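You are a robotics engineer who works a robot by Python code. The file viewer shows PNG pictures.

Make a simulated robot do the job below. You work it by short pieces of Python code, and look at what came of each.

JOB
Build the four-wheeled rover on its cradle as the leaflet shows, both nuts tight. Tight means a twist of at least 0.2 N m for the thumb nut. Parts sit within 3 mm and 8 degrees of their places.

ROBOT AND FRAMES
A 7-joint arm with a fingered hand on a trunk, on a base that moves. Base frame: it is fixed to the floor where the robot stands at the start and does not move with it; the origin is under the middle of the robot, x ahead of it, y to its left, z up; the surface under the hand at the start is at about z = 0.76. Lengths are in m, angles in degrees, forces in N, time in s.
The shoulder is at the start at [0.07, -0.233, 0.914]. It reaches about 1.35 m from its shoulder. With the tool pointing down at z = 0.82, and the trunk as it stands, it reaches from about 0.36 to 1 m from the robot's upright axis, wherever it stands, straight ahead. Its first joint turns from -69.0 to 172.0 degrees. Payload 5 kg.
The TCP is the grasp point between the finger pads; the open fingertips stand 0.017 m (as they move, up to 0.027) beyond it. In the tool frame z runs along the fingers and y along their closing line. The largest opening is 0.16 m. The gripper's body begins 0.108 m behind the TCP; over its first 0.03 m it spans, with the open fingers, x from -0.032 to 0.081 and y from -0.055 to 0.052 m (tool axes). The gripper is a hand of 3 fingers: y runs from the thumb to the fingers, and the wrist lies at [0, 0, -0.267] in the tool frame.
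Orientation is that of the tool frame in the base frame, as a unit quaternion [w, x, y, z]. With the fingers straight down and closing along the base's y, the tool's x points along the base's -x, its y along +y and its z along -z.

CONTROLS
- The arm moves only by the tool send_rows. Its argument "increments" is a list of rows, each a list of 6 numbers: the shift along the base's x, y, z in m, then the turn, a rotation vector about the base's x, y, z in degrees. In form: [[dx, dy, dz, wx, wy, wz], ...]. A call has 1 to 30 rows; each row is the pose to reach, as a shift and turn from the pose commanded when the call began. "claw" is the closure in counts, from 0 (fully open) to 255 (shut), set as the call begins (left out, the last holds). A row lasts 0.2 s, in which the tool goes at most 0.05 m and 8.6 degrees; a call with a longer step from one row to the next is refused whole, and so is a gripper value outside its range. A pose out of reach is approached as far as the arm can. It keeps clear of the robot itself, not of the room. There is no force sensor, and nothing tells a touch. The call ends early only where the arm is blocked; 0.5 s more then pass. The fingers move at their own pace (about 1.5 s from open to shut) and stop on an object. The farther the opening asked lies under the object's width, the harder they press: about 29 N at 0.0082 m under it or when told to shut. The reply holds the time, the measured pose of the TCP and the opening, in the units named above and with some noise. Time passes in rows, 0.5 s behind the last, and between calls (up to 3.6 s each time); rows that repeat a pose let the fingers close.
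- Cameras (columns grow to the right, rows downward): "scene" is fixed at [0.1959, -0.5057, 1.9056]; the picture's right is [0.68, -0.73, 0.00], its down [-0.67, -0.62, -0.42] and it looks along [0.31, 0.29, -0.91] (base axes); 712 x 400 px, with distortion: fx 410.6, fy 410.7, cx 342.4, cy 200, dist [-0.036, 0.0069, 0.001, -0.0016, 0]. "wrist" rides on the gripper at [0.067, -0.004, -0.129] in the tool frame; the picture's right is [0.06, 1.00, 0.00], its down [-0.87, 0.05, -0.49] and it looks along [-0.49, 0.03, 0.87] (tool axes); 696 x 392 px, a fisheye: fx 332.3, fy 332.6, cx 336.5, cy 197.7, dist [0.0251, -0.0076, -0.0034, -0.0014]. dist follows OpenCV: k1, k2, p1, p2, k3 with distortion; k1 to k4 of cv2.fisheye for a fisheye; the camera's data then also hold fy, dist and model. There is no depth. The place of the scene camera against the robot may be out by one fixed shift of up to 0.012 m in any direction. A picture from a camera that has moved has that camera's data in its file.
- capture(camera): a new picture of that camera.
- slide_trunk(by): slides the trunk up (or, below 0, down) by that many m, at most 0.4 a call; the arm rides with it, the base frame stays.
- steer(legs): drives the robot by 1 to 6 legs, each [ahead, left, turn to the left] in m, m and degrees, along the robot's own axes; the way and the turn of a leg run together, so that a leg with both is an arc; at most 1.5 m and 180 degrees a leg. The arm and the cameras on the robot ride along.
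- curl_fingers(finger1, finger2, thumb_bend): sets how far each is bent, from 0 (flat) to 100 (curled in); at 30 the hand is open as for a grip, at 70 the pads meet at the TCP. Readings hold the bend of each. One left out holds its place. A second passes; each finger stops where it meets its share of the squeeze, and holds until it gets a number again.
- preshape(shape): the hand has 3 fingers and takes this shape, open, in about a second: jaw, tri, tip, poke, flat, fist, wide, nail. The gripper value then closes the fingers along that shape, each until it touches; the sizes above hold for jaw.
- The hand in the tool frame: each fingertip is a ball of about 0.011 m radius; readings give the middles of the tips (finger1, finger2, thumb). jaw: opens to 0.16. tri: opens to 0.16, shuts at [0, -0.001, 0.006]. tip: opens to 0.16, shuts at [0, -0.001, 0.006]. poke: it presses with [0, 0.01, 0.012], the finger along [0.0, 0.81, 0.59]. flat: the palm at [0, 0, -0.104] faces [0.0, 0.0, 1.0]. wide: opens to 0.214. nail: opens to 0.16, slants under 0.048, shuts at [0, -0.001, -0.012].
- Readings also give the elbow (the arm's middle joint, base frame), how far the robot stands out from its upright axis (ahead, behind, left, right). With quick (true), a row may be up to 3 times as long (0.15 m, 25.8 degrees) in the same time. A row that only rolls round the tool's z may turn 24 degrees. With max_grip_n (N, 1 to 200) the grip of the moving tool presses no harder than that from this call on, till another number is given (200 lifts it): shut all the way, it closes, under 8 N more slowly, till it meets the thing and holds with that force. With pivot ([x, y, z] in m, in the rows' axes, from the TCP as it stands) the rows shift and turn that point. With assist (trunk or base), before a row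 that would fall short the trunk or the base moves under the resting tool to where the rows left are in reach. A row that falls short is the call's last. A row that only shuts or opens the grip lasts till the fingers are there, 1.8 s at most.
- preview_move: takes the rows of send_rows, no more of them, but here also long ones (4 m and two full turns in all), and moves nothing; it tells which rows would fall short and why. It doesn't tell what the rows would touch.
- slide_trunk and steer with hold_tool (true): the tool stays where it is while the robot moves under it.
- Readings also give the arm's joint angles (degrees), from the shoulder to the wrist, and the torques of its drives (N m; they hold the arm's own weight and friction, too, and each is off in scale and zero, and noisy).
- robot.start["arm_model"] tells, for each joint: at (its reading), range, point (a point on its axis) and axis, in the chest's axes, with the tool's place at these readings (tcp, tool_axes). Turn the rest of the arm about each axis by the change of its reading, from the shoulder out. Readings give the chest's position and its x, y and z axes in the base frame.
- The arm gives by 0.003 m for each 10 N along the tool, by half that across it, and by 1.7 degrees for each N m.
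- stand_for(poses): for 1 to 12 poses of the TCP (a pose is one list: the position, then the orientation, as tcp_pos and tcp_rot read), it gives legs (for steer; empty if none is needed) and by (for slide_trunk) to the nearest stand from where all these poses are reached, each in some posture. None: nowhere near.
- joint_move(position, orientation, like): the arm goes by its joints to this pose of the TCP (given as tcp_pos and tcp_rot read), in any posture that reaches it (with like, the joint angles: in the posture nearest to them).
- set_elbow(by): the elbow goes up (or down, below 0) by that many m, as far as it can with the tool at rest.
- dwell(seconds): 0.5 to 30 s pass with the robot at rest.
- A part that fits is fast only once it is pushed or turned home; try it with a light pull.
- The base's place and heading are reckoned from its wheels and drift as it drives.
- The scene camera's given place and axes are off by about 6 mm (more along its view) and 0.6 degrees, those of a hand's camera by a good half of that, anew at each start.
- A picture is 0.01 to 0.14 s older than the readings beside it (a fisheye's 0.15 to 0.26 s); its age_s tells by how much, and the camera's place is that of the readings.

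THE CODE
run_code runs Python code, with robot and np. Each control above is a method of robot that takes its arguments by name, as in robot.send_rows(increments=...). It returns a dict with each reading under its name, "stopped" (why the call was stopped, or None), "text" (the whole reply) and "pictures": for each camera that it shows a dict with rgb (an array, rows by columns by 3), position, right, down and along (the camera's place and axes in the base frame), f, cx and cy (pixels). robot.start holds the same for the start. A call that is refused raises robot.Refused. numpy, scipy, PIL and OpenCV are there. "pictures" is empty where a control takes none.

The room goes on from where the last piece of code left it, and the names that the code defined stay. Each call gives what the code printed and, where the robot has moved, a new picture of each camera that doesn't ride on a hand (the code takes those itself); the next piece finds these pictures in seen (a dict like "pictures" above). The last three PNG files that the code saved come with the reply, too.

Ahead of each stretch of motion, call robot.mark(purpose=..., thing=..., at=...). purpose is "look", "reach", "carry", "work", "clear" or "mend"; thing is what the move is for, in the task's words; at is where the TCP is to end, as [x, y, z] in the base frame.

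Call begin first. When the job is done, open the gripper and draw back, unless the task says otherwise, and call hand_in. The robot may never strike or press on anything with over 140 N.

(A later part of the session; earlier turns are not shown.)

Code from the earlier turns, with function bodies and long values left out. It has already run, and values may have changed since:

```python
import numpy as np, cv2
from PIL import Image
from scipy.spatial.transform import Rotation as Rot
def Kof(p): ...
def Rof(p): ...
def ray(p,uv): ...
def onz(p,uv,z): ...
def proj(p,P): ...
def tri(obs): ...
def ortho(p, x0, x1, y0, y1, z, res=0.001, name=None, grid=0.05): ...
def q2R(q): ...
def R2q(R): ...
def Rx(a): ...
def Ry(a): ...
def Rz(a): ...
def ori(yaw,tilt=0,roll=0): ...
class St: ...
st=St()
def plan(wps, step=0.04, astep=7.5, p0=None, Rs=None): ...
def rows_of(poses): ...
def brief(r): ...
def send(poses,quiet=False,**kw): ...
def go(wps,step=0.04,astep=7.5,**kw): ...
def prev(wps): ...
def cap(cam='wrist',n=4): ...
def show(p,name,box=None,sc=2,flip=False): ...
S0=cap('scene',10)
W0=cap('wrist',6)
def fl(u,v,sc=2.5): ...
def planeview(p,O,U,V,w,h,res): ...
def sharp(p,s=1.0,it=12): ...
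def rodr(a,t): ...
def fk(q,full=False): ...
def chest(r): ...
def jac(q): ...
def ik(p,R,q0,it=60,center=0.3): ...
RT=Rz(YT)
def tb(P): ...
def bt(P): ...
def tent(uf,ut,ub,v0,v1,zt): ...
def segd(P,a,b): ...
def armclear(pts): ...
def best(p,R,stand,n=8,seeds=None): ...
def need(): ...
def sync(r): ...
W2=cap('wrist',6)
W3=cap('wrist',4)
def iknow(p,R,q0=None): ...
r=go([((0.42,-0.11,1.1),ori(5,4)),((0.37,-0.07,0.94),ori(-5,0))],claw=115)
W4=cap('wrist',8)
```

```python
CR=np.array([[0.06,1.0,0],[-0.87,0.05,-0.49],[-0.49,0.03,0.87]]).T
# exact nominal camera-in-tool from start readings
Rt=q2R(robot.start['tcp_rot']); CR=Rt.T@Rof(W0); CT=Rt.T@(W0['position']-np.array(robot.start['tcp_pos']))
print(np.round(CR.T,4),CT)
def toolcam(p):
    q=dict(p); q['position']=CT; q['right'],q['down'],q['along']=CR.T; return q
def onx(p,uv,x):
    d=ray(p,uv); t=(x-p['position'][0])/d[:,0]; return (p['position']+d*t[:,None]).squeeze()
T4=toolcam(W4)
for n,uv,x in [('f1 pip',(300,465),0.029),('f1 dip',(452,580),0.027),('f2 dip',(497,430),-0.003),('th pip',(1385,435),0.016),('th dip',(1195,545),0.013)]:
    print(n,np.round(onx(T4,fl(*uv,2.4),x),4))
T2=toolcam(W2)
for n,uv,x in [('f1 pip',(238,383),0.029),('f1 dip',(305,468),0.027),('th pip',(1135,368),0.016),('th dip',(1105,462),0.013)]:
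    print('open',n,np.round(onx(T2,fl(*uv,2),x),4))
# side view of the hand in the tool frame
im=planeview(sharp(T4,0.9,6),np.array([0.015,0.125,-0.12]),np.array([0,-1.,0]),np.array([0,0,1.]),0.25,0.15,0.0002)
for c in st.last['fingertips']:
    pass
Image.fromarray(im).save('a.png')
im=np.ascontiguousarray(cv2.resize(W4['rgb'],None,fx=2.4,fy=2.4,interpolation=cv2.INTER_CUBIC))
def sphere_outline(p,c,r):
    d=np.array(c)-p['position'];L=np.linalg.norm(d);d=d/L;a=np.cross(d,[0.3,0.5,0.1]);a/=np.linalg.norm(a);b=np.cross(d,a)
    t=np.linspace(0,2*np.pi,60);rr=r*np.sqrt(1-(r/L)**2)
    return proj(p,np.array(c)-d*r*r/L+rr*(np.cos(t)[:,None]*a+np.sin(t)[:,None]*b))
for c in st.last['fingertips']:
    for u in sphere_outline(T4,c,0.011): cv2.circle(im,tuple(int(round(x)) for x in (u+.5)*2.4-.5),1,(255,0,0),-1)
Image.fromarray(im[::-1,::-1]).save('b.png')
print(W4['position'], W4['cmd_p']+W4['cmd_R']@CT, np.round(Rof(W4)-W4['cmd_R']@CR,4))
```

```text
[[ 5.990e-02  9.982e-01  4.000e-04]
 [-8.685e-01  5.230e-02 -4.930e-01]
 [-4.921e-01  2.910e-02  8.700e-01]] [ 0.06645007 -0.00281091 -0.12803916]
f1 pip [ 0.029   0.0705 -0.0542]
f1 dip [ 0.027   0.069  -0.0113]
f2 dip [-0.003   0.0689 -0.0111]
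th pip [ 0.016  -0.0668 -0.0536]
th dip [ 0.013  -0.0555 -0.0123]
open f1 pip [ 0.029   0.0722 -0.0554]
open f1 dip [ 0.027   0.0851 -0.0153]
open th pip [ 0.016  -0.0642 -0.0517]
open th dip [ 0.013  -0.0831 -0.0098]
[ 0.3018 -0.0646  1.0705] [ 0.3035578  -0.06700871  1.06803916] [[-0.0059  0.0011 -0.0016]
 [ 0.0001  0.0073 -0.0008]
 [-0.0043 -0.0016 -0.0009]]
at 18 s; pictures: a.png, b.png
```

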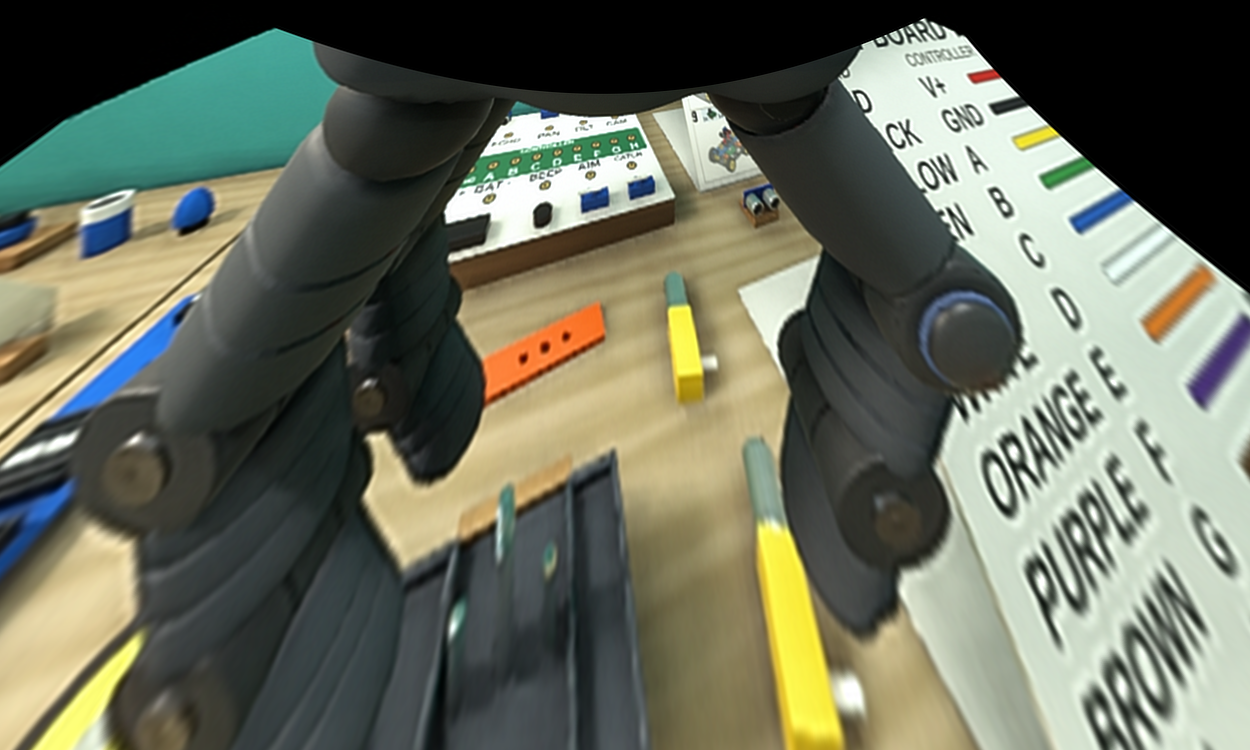

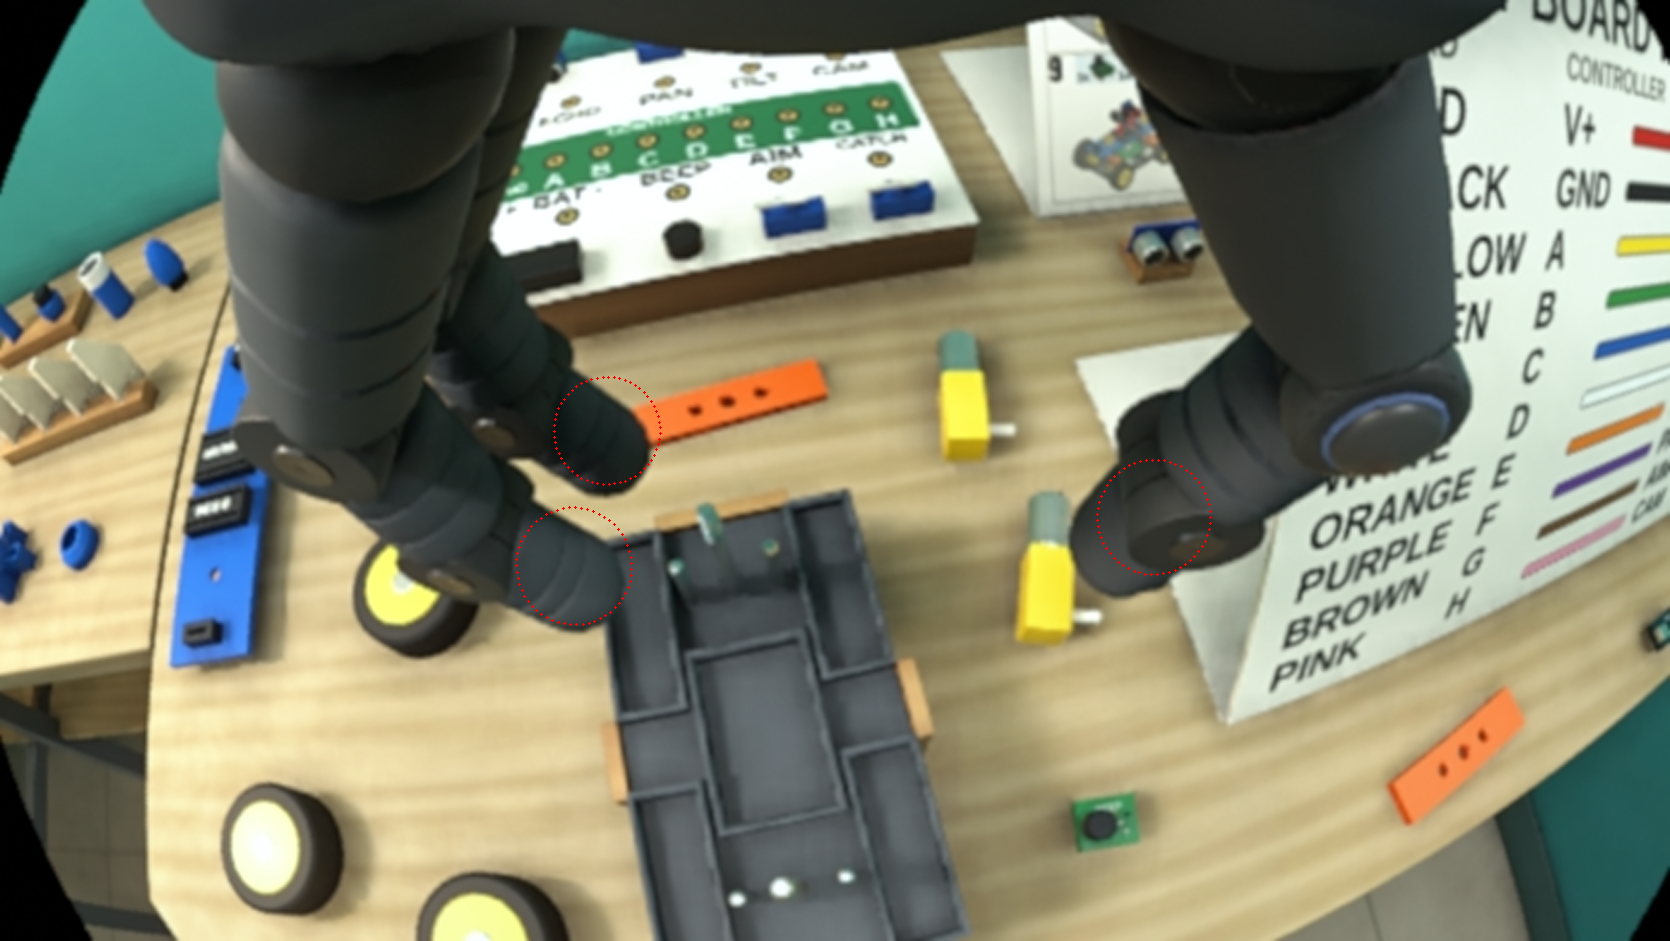

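```python
ps=[robot.capture(camera='wrist') for _ in range(6)]
print(ps[0].keys())
print(np.array([q['pictures']['wrist']['position'] for q in ps]))
print(np.array([q['pictures']['wrist']['along'] for q in ps]))
prev([((0.39,-0.09,0.94),ori(100)),((0.41,-0.12,0.93),ori(200)),((0.42,-0.14,0.88),ori(261)),((0.42,-0.14,0.78),ori(261)),((0.42,-0.14,0.86),ori(261)),((0.31,-0.08,0.86),ori(281.3)),((0.31,-0.08,0.81),ori(281.3))])
def crop(p,c,h=20,sc=10,flip=True,marks=(),shp=True):
    # returns upsampled crop with pixel ticks
    x0,y0=int(round(c[0]))-h,int(round(c[1]))-h
    src=sharp(p,0.9,8)['rgb'] if shp else p['rgb']
    M=np.array([[sc,0,-x0*sc],[0,sc,-y0*sc]],float)
    im=cv2.warpAffine(src,M,(2*h*sc,2*h*sc),flags=cv2.INTER_CUBIC)
    for m in marks: cv2.drawMarker(im,(int(round((m[0]-x0)*sc)),int(round((m[1]-y0)*sc))),(255,0,255),cv2.MARKER_CROSS,9,1)
    return im
def orthoT(p,u0,u1,v0,v1,z,res,grid=0.01,gain=1.0,R=None,O=(0,0)):
    R=RT if R is None else R
    us=np.arange(u1,u0,-res);vs=np.arange(v1,v0,-res)
    U,V=np.meshgrid(us,vs,indexing='ij')
    uv=proj(p,np.c_[U.ravel(),V.ravel(),np.full(U.size,z)]@R.T+[O[0],O[1],0]).astype(np.float32)
    im=cv2.remap(p['rgb'],uv[:,0].reshape(U.shape),uv[:,1].reshape(U.shape),cv2.INTER_CUBIC)
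    if gain!=1: im=(255*(im/255.)**(1/gain)).astype(np.uint8)
    im=np.ascontiguousarray(im)
    if grid:
        gu=np.arange(np.ceil(u0/grid)*grid,u1,grid);gv=np.arange(np.ceil(v0/grid)*grid,v1,grid)
        for i,a in enumerate(gu):
            r=int(round((u1-a)/res)); cv2.putText(im,'%d'%round(a*1000),(2,r+4),0,0.4,(255,0,255),1)
            for b in gv: cv2.circle(im,(int(round((v1-b)/res)),r),1,(255,0,255),-1)
        for b in gv: cv2.putText(im,'%d'%round(b*1000),(int(round((v1-b)/res))-14,12),0,0.4,(255,0,255),1)
    return im
def sv(name,*ims):
    h=max(i.shape[0] for i in ims)
    Image.fromarray(np.concatenate([np.pad(i,((0,h-i.shape[0]),(0,4),(0,0))) for i in ims],1)).save(name)
W4=cap('wrist',16); W4s=sharp(W4,0.9,10)
sv('a.png',orthoT(W4s,0.25,0.45,-0.17,-0.03,0.80,0.0002,gain=1.5),orthoT(sharp(W3,0.9,6),0.25,0.45,-0.17,-0.03,0.80,0.0002,gain=1.5))
```

```text
dict_keys(['stopped', 'text', 'taken', 'pictures'])
[[ 0.3018 -0.0646  1.0705]
 [ 0.3018 -0.0646  1.0705]
 [ 0.3018 -0.0646  1.0705]
 [ 0.3018 -0.0646  1.0705]
 [ 0.3018 -0.0646  1.0705]
 [ 0.3018 -0.0646  1.0705]]
[[ 0.4912 -0.0146 -0.8709]
 [ 0.4912 -0.0146 -0.8709]
 [ 0.4912 -0.0146 -0.8709]
 [ 0.4912 -0.0146 -0.8709]
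 [ 0.4912 -0.0146 -0.8709]
 [ 0.4912 -0.0146 -0.8709]]
would fall short: row 2, 3, 4, 5, 6, 7 (row 2: joint 5, 7 at its end (1 is at the shoulder); short by 0.01 m and 78.0 degrees; the last pose is in reach with the trunk moved by 0.05 m; with assist the robot looks for a place from which the rows are in reach)
fingertips at the last pose, as now bent (base frame): [[0.36, -0.053, 0.805], [0.366, -0.083, 0.805], [0.255, -0.09, 0.806]]
at 18 s; pictures: scene, a.png
```

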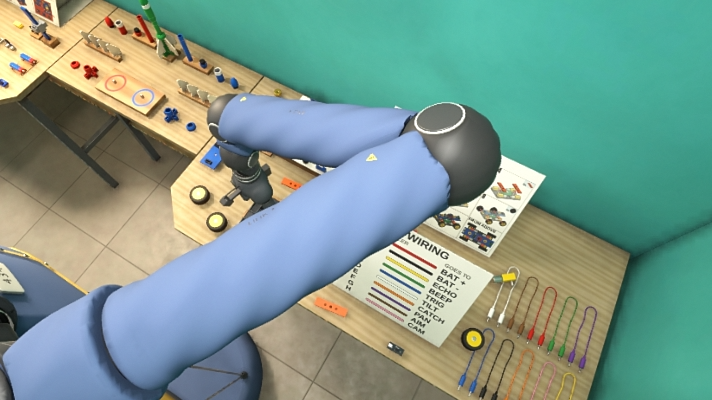

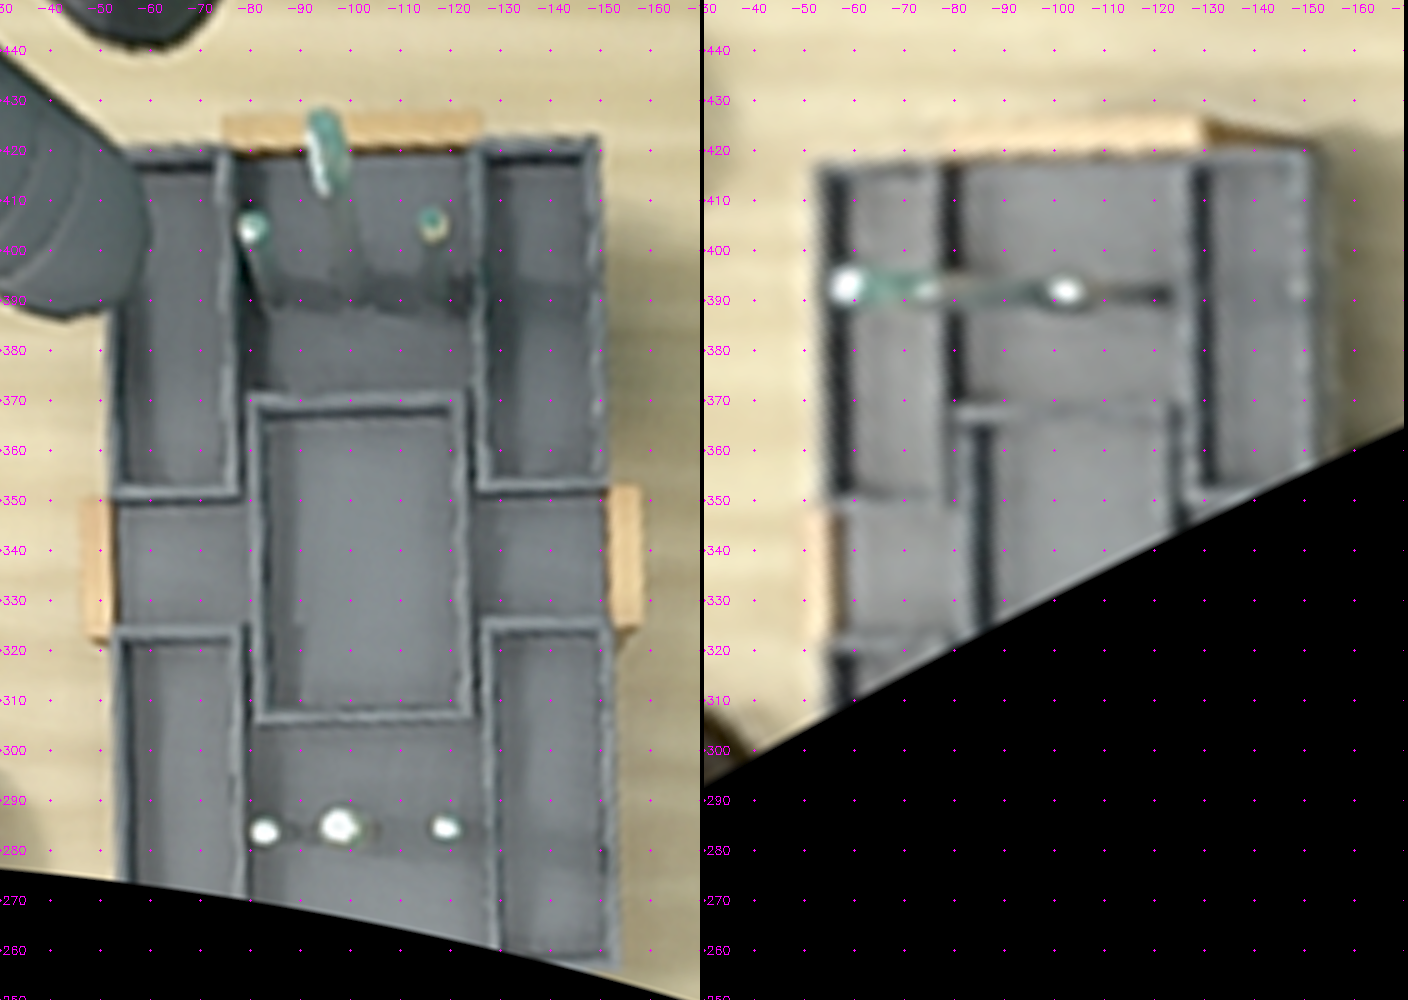

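```python
def rows_of(poses):
    rows=[];pv=np.zeros(3)
    for q,Q in poses:
        rv=Rot.from_matrix(Q@st.R.T).as_rotvec(); a=np.linalg.norm(rv)
        if a>1e-6:
            c=[rv/a*(a+2*np.pi*k) for k in (-2,-1,0,1)]
            rv=min(c,key=lambda x:np.linalg.norm(x-pv))
        pv=rv; rows.append(list(map(float,np.r_[q-st.p,np.degrees(rv)])))
    return rows
prev([((0.39,-0.09,0.94),ori(100)),((0.41,-0.12,0.93),ori(200)),((0.42,-0.14,0.88),ori(261)),((0.42,-0.14,0.78),ori(261)),((0.42,-0.14,0.86),ori(261)),((0.31,-0.08,0.86),ori(282.6)),((0.31,-0.08,0.81),ori(282.6))])
prev([((0.42,-0.11,0.94),ori(100)),((0.48,-0.10,0.93),ori(200)),((0.5,-0.113,0.88),ori(268)),((0.5,-0.113,0.78),ori(268))])
prev([((0.39,-0.09,0.94),ori(100)),((0.35,-0.05,0.93),ori(200)),((0.29,-0.0,0.9),ori(282.6)),((0.29,0.0,0.81),ori(282.6))])
sv('a.png',orthoT(W4s,0.33,0.56,-0.30,-0.17,0.782,0.0002),orthoT(W4s,0.33,0.56,-0.30,-0.17,0.76,0.0002))
print(tb(onz(W4,fl(1227,722,2.4),0.76)),tb(onz(W4,fl(1076,357,2.4),0.76)))
X,e=tri([(W3,fl(502,611,2)),(S0,(332,187))]);print(tb(X),e)
X,e=tri([(W3,fl(1363,730,2)),(S0,(494,272))]);print(tb(X),e)
```

```text
would fall short: row 6, 7 (row 6: joint 3, 7 at its end (1 is at the shoulder); short by 0.05 m and 9.0 degrees; another posture of the arm reaches the last pose; with assist the robot looks for a place from which the rows are in reach)
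fingertips at the last pose, as now bent (base frame): [[0.359, -0.052, 0.805], [0.366, -0.082, 0.805], [0.255, -0.091, 0.806]]
would fall short: row 3, 4 (row 3: joint 3, 7 at its end (1 is at the shoulder); short by 0.006 m and 6.0 degrees; another posture of the arm reaches the last pose; with assist the robot looks for a place from which the rows are in reach)
fingertips at the last pose, as now bent (base frame): [[0.554, -0.099, 0.775], [0.553, -0.129, 0.775], [0.444, -0.11, 0.776]]
every row is in reach
fingertips at the last pose, as now bent (base frame): [[0.339, 0.028, 0.805], [0.346, -0.002, 0.805], [0.235, -0.011, 0.806]]
[ 0.30224918 -0.28334897  0.76      ] [ 0.49122516 -0.28023491  0.76      ]
[ 0.45394443 -0.28498457  1.02589125] [array([1.9, 4.8]), array([0.2, 1.7])]
[ 0.46021207 -0.69568681  1.0259308 ] [array([-1.4,  5.8]), array([-1.5,  2.2])]
at 18 s; pictures: scene, a.png
```

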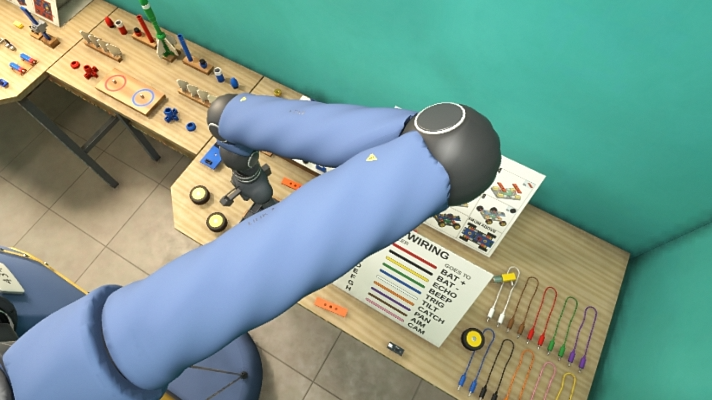

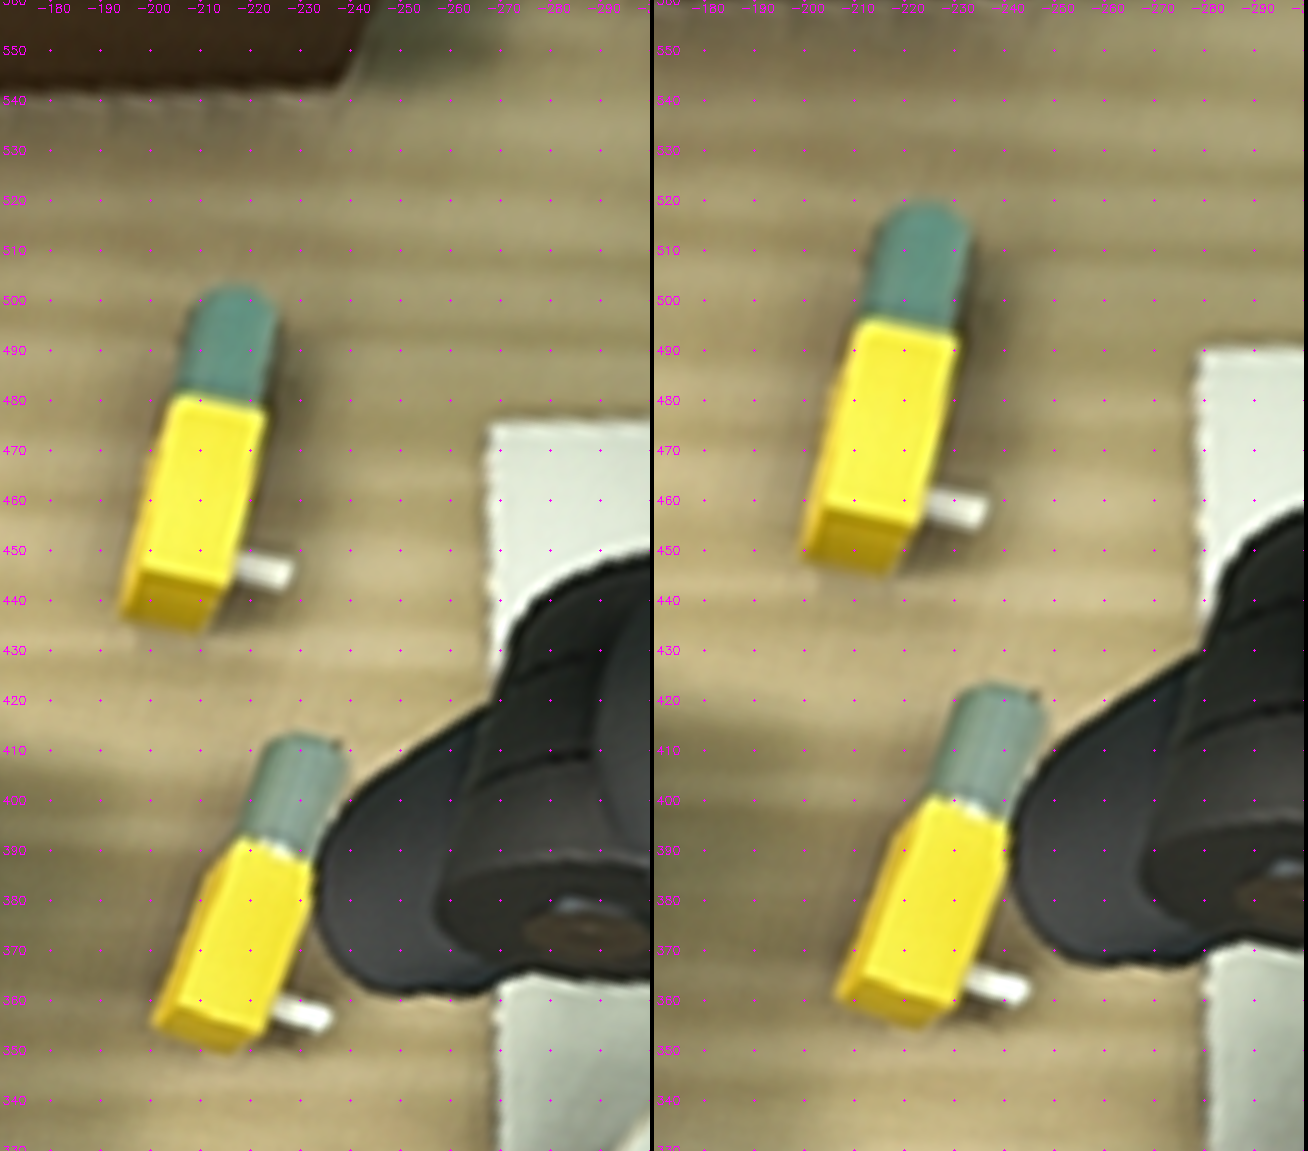

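```python
def ikz(p,R,dz=0,q0=None):
    c,C=chest(st.last); c=c+[0,0,dz]; q,ok,pts=ik(C.T@(np.array(p)-c),C.T@R,st.last['joint angles'] if q0 is None else q0,it=150)
    return np.round(q).astype(int).tolist(),bool(ok),round(float(armclear(c+pts@C.T)),3)
for dz in (0,0.06,0.12):
    print(dz)
    for n,p,R in [('A',(0.505,-0.115,0.777),ori(-90)),('B',(0.42,-0.14,0.777),ori(-99)),('NR',(0.31,-0.08,0.81),ori(-77.4)),('NRhi',(0.31,-0.08,0.87),ori(-77.4)),('A tilt',(0.505,-0.115,0.777),ori(-90,6)),('NR tilt',(0.31,-0.08,0.81),ori(-77.4,6))]:
        print('  ',n,ikz(p,R,dz,[70,45,-100,115,-70,-25,160]))
prev([((0.45,-0.10,0.93),ori(-50)),((0.505,-0.115,0.86),ori(-90)),((0.505,-0.115,0.777),ori(-90))])
prev([((0.35,-0.08,0.93),ori(-50)),((0.31,-0.08,0.87),ori(-77.4)),((0.31,-0.08,0.81),ori(-77.4))])
```

```text
0
   A ([75, 42, -105, 102, -67, -16, 162], True, 0.016)
   B ([68, 47, -99, 113, -72, -24, 172], False, 0.03)
   NR ([77, 38, -112, 125, -71, -26, 172], False, 0.158)
   NRhi ([84, 38, -113, 130, -72, -21, 172], False, 0.181)
   A tilt ([79, 37, -112, 101, -70, -15, 167], True, 0.038)
   NR tilt ([78, 33, -114, 124, -77, -25, 172], False, 0.173)
0.06
   A ([67, 41, -101, 97, -66, -20, 157], True, 0.016)
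   B ([63, 46, -98, 108, -68, -27, 171], True, 0.03)
   NR ([70, 38, -111, 120, -68, -30, 170], True, 0.158)
   NRhi ([77, 38, -112, 125, -71, -26, 172], False, 0.181)
   A tilt ([72, 36, -107, 96, -69, -19, 163], True, 0.038)
   NR tilt ([71, 33, -113, 119, -75, -30, 172], False, 0.172)
0.12
   A ([59, 39, -95, 91, -65, -24, 150], True, 0.016)
   B ([53, 44, -91, 102, -67, -31, 163], True, 0.03)
   NR ([61, 38, -106, 114, -67, -34, 162], True, 0.158)
   NRhi ([70, 38, -111, 120, -68, -30, 170], True, 0.181)
   A tilt ([64, 35, -102, 90, -68, -23, 157], True, 0.038)
   NR tilt ([67, 32, -113, 113, -70, -33, 171], True, 0.173)
every row is in reach
fingertips at the last pose, as now bent (base frame): [[0.559, -0.099, 0.772], [0.559, -0.129, 0.772], [0.449, -0.114, 0.773]]
would fall short: row 2, 3 (row 2: joint 5, 7 at its end (1 is at the shoulder); short by 0.016 m and 6.0 degrees; another posture of the arm reaches the last pose; with assist the robot looks for a place from which the rows are in reach)
fingertips at the last pose, as now bent (base frame): [[0.359, -0.052, 0.805], [0.366, -0.082, 0.805], [0.255, -0.091, 0.806]]
at 18 s; pictures: scene
```

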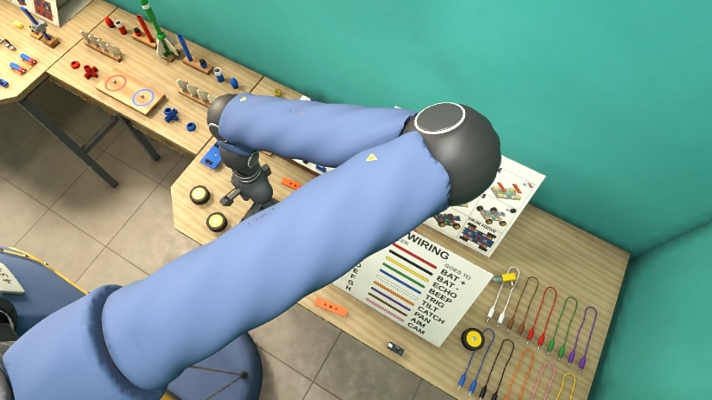

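```python
def claw_for(g): return int(np.clip(round(255*(1-g/0.16)),0,255))
pA=bt([0.4745,-0.2127,0.835])
robot.mark(purpose='reach',thing='first motor',at=[float(x) for x in pA[:2]]+[0.782])
r=robot.slide_trunk(by=0.11,hold_tool=True); sync(r); print(r['stopped'],r['tcp_pos'],r['joint angles'])
r=go([((0.46,-0.08,0.92),ori(-60)),((pA[0],pA[1]+0.01,0.875),ori(-89.4)),(pA,None,0.02)],claw=claw_for(0.08))
print(r['joint angles'],r['elbow'],r['fingertips'])
VW={'W4':W4,'W3':W3}
def look(name,n=8):
    p=cap('wrist',n); p['rd']={k:v for k,v in st.last.items() if k not in('pictures','text')}; VW[name]=p; return p
W=look('A1'); Ws=sharp(W,0.9,8); show(Ws,'w.png',flip=True,sc=2.2)
sv('a.png',orthoT(Ws,0.33,0.56,-0.29,-0.15,0.782,0.0002))
```

```text
None [0.3687, -0.066, 0.9413] [92.4, 32.3, -127.0, 122.2, -58.3, -16.5, 102.4]
t 23.8 tcp [0.5083, -0.1161, 0.8346] err mm [ 1.3 -0.5 -0.4] deg [ 0.3 -0.2 -0.3] gap 0.0789 stopped None
[78.4, 38.7, -116.6, 99.6, -57.5, -14.8, 161.6] [0.4279, -0.4707, 1.4249] [[0.0152, 0.0489, 0.006], [-0.0148, 0.0495, 0.0062], [0.0002, -0.0525, 0.005]]
at 24 s; pictures: scene, w.png, a.png
```

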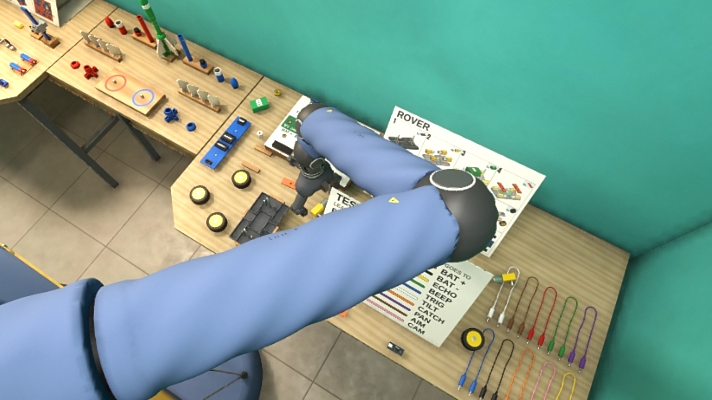

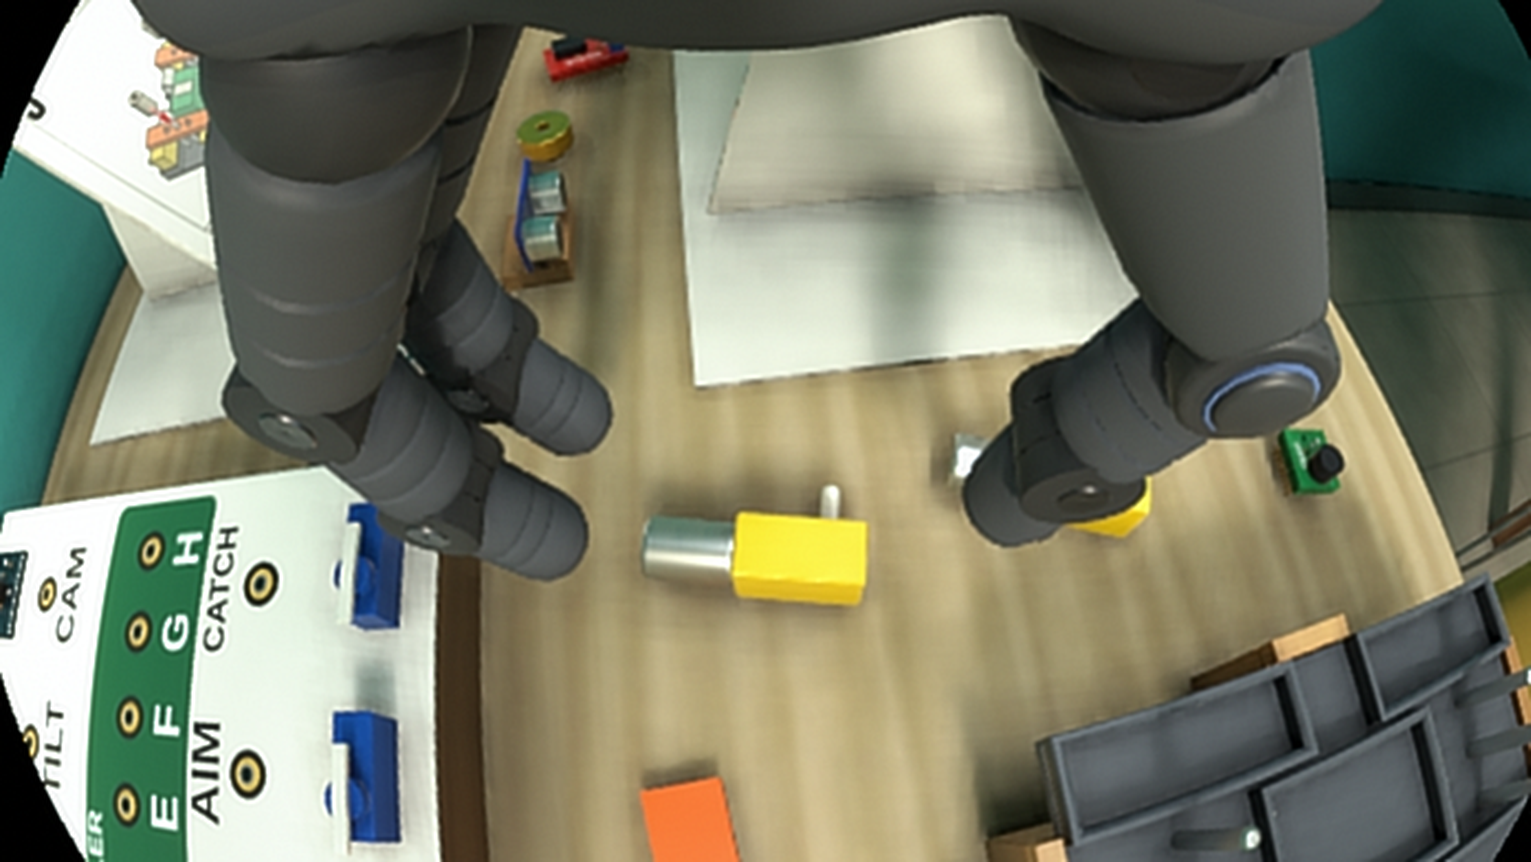

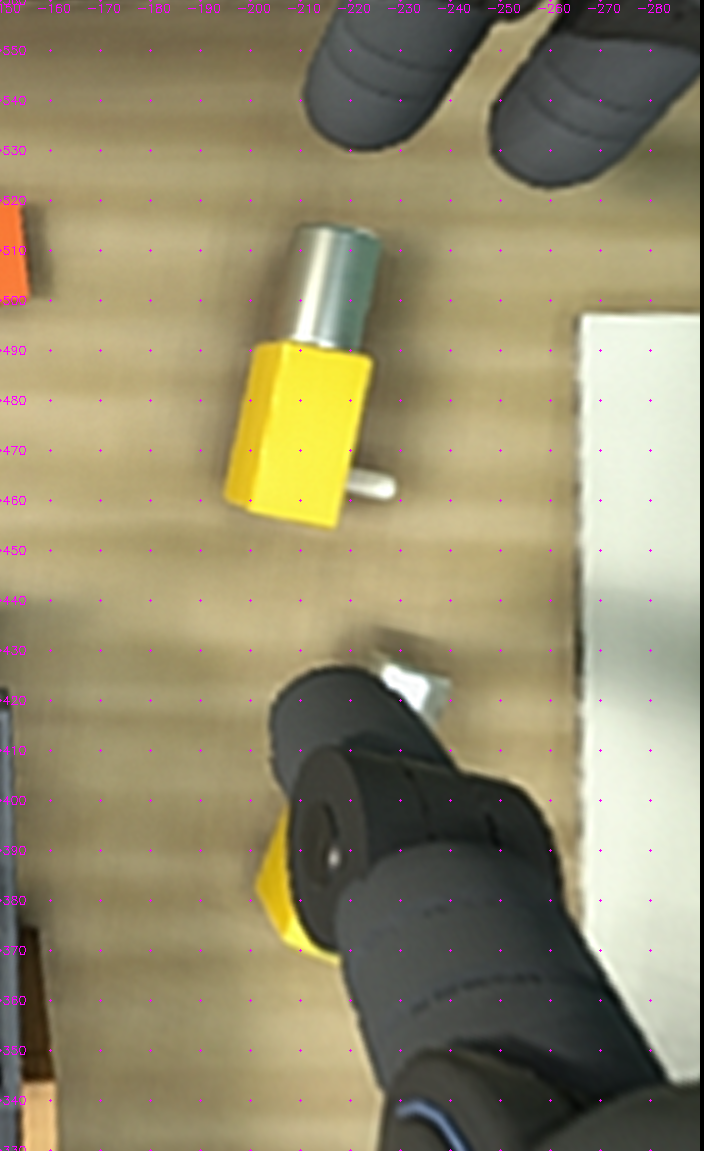

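```python
from scipy.optimize import least_squares
CTn=np.array([0.067,-0.004,-0.129])
# how the given camera pose relates to the tcp readings
for k in ('A1',):
    p=VW[k];rd=p['rd'];Rt=q2R(rd['tcp_rot']);print(Rt.T@(p['position']-rd['tcp_pos']),np.round(Rt.T@Rof(p),4).T)
OBS={}
def add(view,sc,d):
    for n,uv in d.items(): OBS.setdefault(n,{})[view]=np.array(fl(*uv,sc))
add('W4',2.4,dict(CATCH=(879,158),AIM=(779,173),BEEP=(678,191),H=(880,103),G=(835,108),F=(788,116),E=(742,123),cardBL=(1076,357),barRN=(829,394),barRF=(818,360),buz=(1098,823),chFR=(849,489),studF=(708,512),pinFR=(771,546)))
add('A1',2.2,dict(CATCH=(260,583),AIM=(247,775),H=(150,550),G=(137,632),F=(128,718),E=(126,805),cardBL=(695,385),barRF=(641,791),barRN=(719,779),buz=(1328,463),chFR=(1036,742),pinFR=(1253,838)))
add('W3',2,dict(CATCH=(580,511),AIM=(520,496),BEEP=(465,482),H=(615,464),G=(585,458),F=(557,452),E=(529,446),barRF=(479,620),barRN=(473,641),chFR=(408,704),studF=(299,692),pinFR=(340,715)))
st.he=np.zeros(6); st.dv={}
def corr(p,he=None,dv=None):
    he=st.he if he is None else he
    q=dict(p); R=Rof(p); pos=p['position']+R@he[:3]; R=R@Rot.from_rotvec(he[3:]).as_matrix()
    if dv is not None: pos=pos+dv[:3]; R=Rot.from_rotvec(dv[3:]).as_matrix()@R
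    q['position']=pos; q['right'],q['down'],q['along']=R.T; return q
def V(name,usedv=True): return corr(VW[name],None,st.dv.get(name) if usedv else None)
def ba(sig=0.5,sp=0.0004,sr=0.001,verbose=True):
    names=[n for n in OBS if len(OBS[n])>=2]; views=sorted({v for n in names for v in OBS[n]})
    X0=np.array([tri([(V(v),uv) for v,uv in OBS[n].items()])[0] for n in names])
    idx={v:[i for i,n in enumerate(names) if v in OBS[n]] for v in views}
    uvs={v:np.array([OBS[names[i]][v] for i in idx[v]]) for v in views}
    nv=len(views)
    def res(x):
        he=x[:6];dv=x[6:6+6*nv].reshape(-1,6);X=x[6+6*nv:].reshape(-1,3)
        r=[he[:3]/0.003,he[3:]/0.006,(dv[:,:3]/sp).ravel(),(dv[:,3:]/sr).ravel()]
        for j,v in enumerate(views):
            e=((proj(corr(VW[v],he,dv[j]),X[idx[v]]).reshape(-1,2)-uvs[v])/sig).ravel()
            r.append(np.sign(e)*np.sqrt(8*(np.sqrt(1+e*e/4)-1)))
        return np.concatenate(r)
    x0=np.r_[st.he,np.concatenate([st.dv.get(v,np.zeros(6)) for v in views]),X0.ravel()]
    s=least_squares(res,x0,x_scale=0.001,max_nfev=30)
    st.he=s.x[:6]; 
    for j,v in enumerate(views): st.dv[v]=s.x[6+6*j:12+6*j]
    st.X=dict(zip(names,s.x[6+6*nv:].reshape(-1,3)))
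    cov=np.linalg.inv(s.jac.T@s.jac)
    print('he tool mm',np.round(CR@st.he[:3]*1000,2),'deg(cam)',np.round(np.degrees(st.he[3:]),2),'sd',np.round(np.sqrt(np.diag(cov)[:3])*1000,2),np.round(np.degrees(np.sqrt(np.diag(cov)[3:6])),2))
    for v in views:
        e=proj(V(v),[st.X[names[i]] for i in idx[v]]).reshape(-1,2)-uvs[v]
        print(v,len(e),'rms',np.round(np.sqrt((e**2).mean()),2),'dv',np.round(st.dv[v][:3]*1000,1),np.round(np.degrees(st.dv[v][3:]),2))
    if verbose:
        for n in names: print(n,np.round(tb(st.X[n])*1000,1),{v:np.round(proj(V(v),st.X[n])-uv,1).tolist() for v,uv in OBS[n].items()})
ba()
```

```text
[ 0.06696066 -0.00455692 -0.12933725] [[ 0.061   0.9981 -0.0021]
 [-0.868   0.052  -0.4938]
 [-0.4928  0.032   0.8696]]
he tool mm [ 1.1  -2.5  -2.02] deg(cam) [-0.78  0.24  0.04] sd [1.29 1.82 2.4 ] [0.14 0.21 0.16]
A1 12 rms 0.16 dv [-0.   0.1 -0.2] [ 0.    0.01 -0.  ]
W3 12 rms 0.32 dv [-0.2  0.   0.1] [0.02 0.01 0.04]
W4 14 rms 0.25 dv [ 0.2 -0.1  0.1] [-0.01 -0.03 -0.03]
CATCH [ 629.6 -212.8  794.2] {'W4': [-0.5, 0.0], 'A1': [0.1, -0.2], 'W3': [0.1, 0.1]}
AIM [ 628.  -156.6  794.7] {'W4': [-0.5, -0.2], 'A1': [0.2, -0.2], 'W3': [0.1, -0.1]}
BEEP [ 626.9 -100.7  795.2] {'W4': [-0.2, -0.2], 'W3': [0.2, 0.3]}
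H [ 683.  -225.6  795.1] {'W4': [-0.1, 0.3], 'A1': [-0.1, -0.1], 'W3': [-0.0, -0.0]}
G [ 681.7 -197.4  795.7] {'W4': [0.2, -0.0], 'A1': [-0.1, 0.1], 'W3': [0.0, 0.1]}
F [ 681.8 -169.5  795. ] {'W4': [-0.1, 0.3], 'A1': [-0.3, -0.0], 'W3': [0.1, 0.3]}
E [ 679.9 -142.1  795.9] {'W4': [-0.3, 0.0], 'A1': [-0.0, -0.1], 'W3': [0.0, 0.1]}
cardBL [ 497.3 -284.2  760.6] {'W4': [0.2, -0.1], 'A1': [0.0, 0.1]}
barRN [ 501.  -157.5  760. ] {'W4': [0.2, -0.2], 'A1': [0.3, 0.3], 'W3': [0.9, -0.4]}
barRF [ 522.3 -155.9  760.5] {'W4': [0.5, -0.1], 'A1': [-0.2, 0.2], 'W3': [-0.3, 0.6]}
buz [ 282.8 -215.4  774.5] {'W4': [-0.3, 0.1], 'A1': [-0.1, -0.3]}
chFR [ 426.3 -151.8  802.4] {'W4': [0.5, 0.3], 'A1': [-0.1, 0.0], 'W3': [-0.4, -0.7]}
studF [ 394.1 -103.5  864.8] {'W4': [0.1, 0.1], 'W3': [-0.1, -0.4]}
pinFR [ 394.9 -119.5  831.2] {'W4': [-0.2, 0.0], 'A1': [0.0, -0.1], 'W3': [0.2, -0.0]}
at 24 s; pictures: none, as the robot has not moved
```

```python
CT=CTn.copy()
_c=np.mean([q2R(VW['A1']['rd']['tcp_rot']).T@Rof(VW['A1']),CR],0);U_,_,V_=np.linalg.svd(_c);CR=U_@V_
def toolcam(p):
    q=dict(p); q['position']=CT; q['right'],q['down'],q['along']=CR.T; return corr(q)
def tcp_of(p):
    # tool pose consistent with the (corrected) camera pose p
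    t=toolcam(p); R=Rof(p)@Rof(t).T; return p['position']-R@t['position'],R
def overlay(p,polys=(),pts=(),sc=3,box=None,flip=True,gain=1.0,shp=True,col=(255,0,255)):
    src=sharp(p,0.9,8)['rgb'] if shp else p['rgb']
    if gain!=1: src=(255*(src/255.)**(1/gain)).astype(np.uint8)
    box=box or (0,0,src.shape[1],src.shape[0])
    M=np.array([[sc,0,-box[0]*sc],[0,sc,-box[1]*sc]],float)
    im=cv2.warpAffine(src,M,(int((box[2]-box[0])*sc),int((box[3]-box[1])*sc)),flags=cv2.INTER_CUBIC)
    for P in polys:
        P=np.array(P); 
        if P.shape[1]==3:
            D=np.concatenate([np.linspace(P[i],P[i+1],6) for i in range(len(P)-1)]); uv=proj(p,D)
        else: uv=P
        cv2.polylines(im,[np.round((uv-box[:2])*sc*16).astype(np.int32)],False,col,1,cv2.LINE_AA,4)
    for X in pts:
        u=(proj(p,X) if len(X)==3 else np.array(X))-box[:2]; cv2.drawMarker(im,tuple(int(round(x)) for x in u*sc),col,cv2.MARKER_CROSS,9,1)
    return np.ascontiguousarray(im[::-1,::-1]) if flip else im
T=toolcam(VW['A1'])
sv('b.png',overlay(T,[sphere_outline(T,c,0.011) for c in VW['A1']['rd']['fingertips']],VW['A1']['rd']['fingertips'],sc=4,box=(150,90,550,260),gain=1.4))
sv('a.png',orthoT(sharp(V('A1'),0.9,8),0.43,0.53,-0.25,-0.18,0.779,0.000125),orthoT(sharp(V('W4'),0.9,8),0.43,0.53,-0.25,-0.18,0.779,0.000125))
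print(tcp_of(V('A1'))[0],st.p)
```

```text
[ 0.50788372 -0.11607623  0.83472966] [ 0.5069794  -0.11560029  0.835     ]
at 24 s; pictures: b.png, a.png
```

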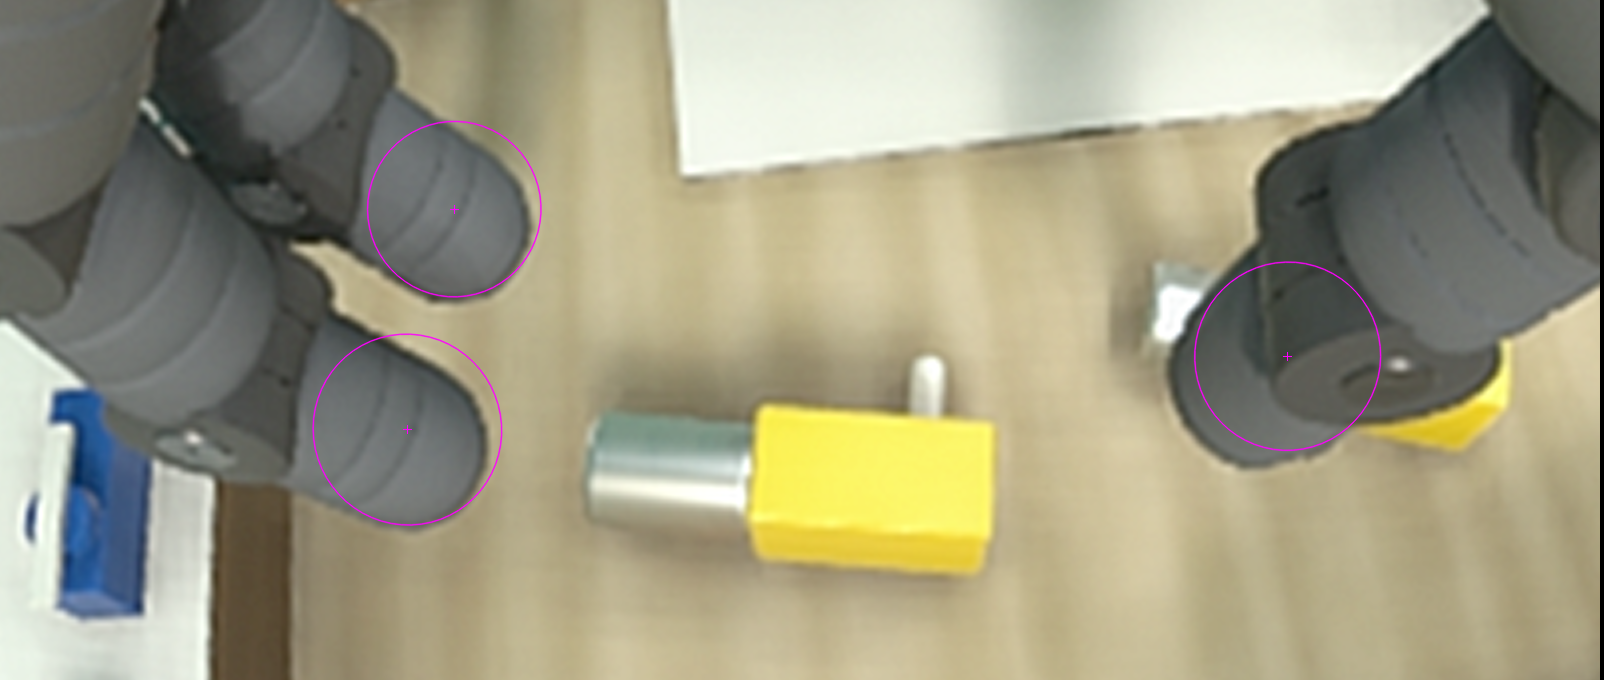

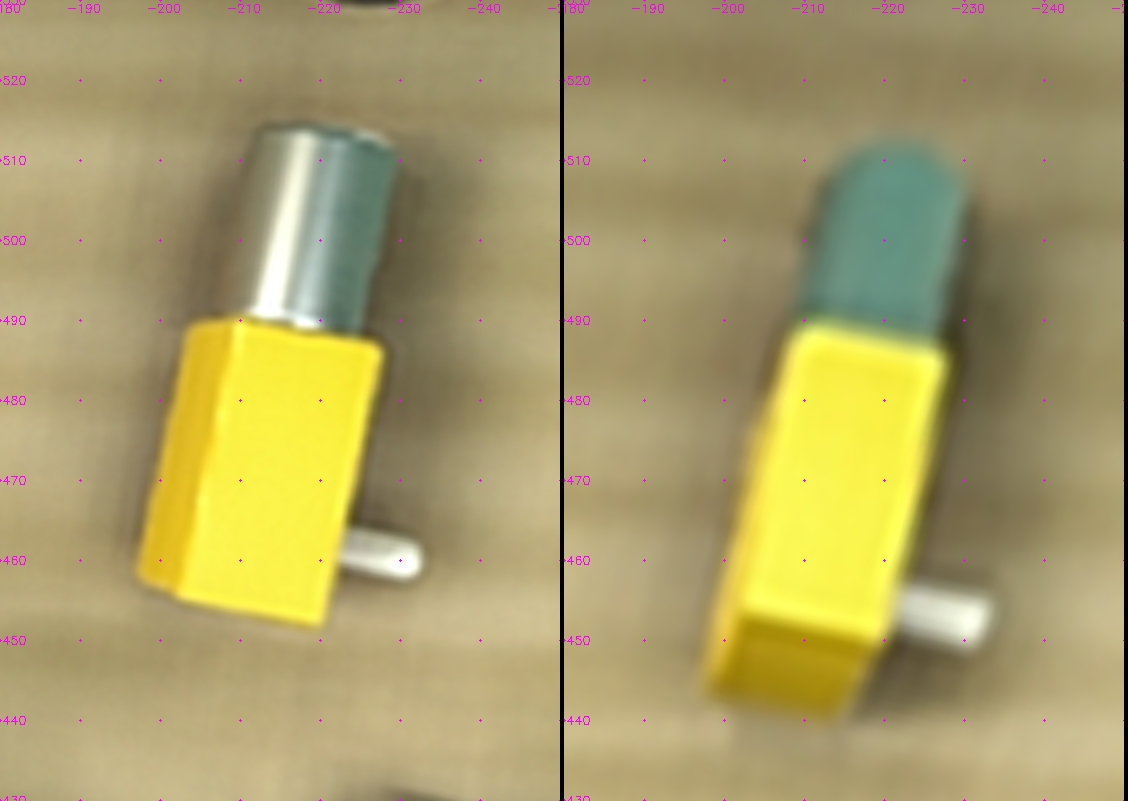

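```python
def meas(): return np.array(st.last['tcp_pos']),q2R(st.last['tcp_rot'])
def off():
    p,R=meas(); return p-st.p,R@st.R.T
def gom(wps,**kw):
    # waypoints in measured coordinates: takes out the standing error of the arm
    e,E=off(); out=[]
    for w in wps:
        R=None if (len(w)<2 or w[1] is None) else E.T@w[1]
        out.append((np.array(w[0],float)-e,R)+tuple(w[2:]))
    return go(out,**kw)
def grip(claw,force=None,n=1):
    kw={} if force is None else dict(max_grip_n=force)
    r=send([(st.p.copy(),st.R.copy())]*n,claw=claw,**kw); print('   tips',r['fingertips'],'bend',r['bend']); return r
g=bt([0.4812,-0.2175,0.7785])
gom([(g+[0,0,0.025],ori(-90.2)),(g,None,0.013)])
W=look('A2'); 
T=toolcam(W)
sv('a.png',overlay(T,[sphere_outline(T,c,0.011) for c in W['rd']['fingertips']],[[0,0,0.006]],sc=4,box=(150,90,550,290),gain=1.2))
sv('b.png',orthoT(sharp(V('A2'),0.9,8),0.42,0.55,-0.26,-0.17,0.778,0.000125))
print(tb(meas()[0]))
```

```text
t 25.0 tcp [0.5129, -0.1175, 0.7781] err mm [-0.3  1.  -0.8] deg [-0.2 -0.4 -0.3] gap 0.079 stopped None
[ 0.47993359 -0.215723    0.7781    ]
at 25 s; pictures: scene, a.png, b.png
```

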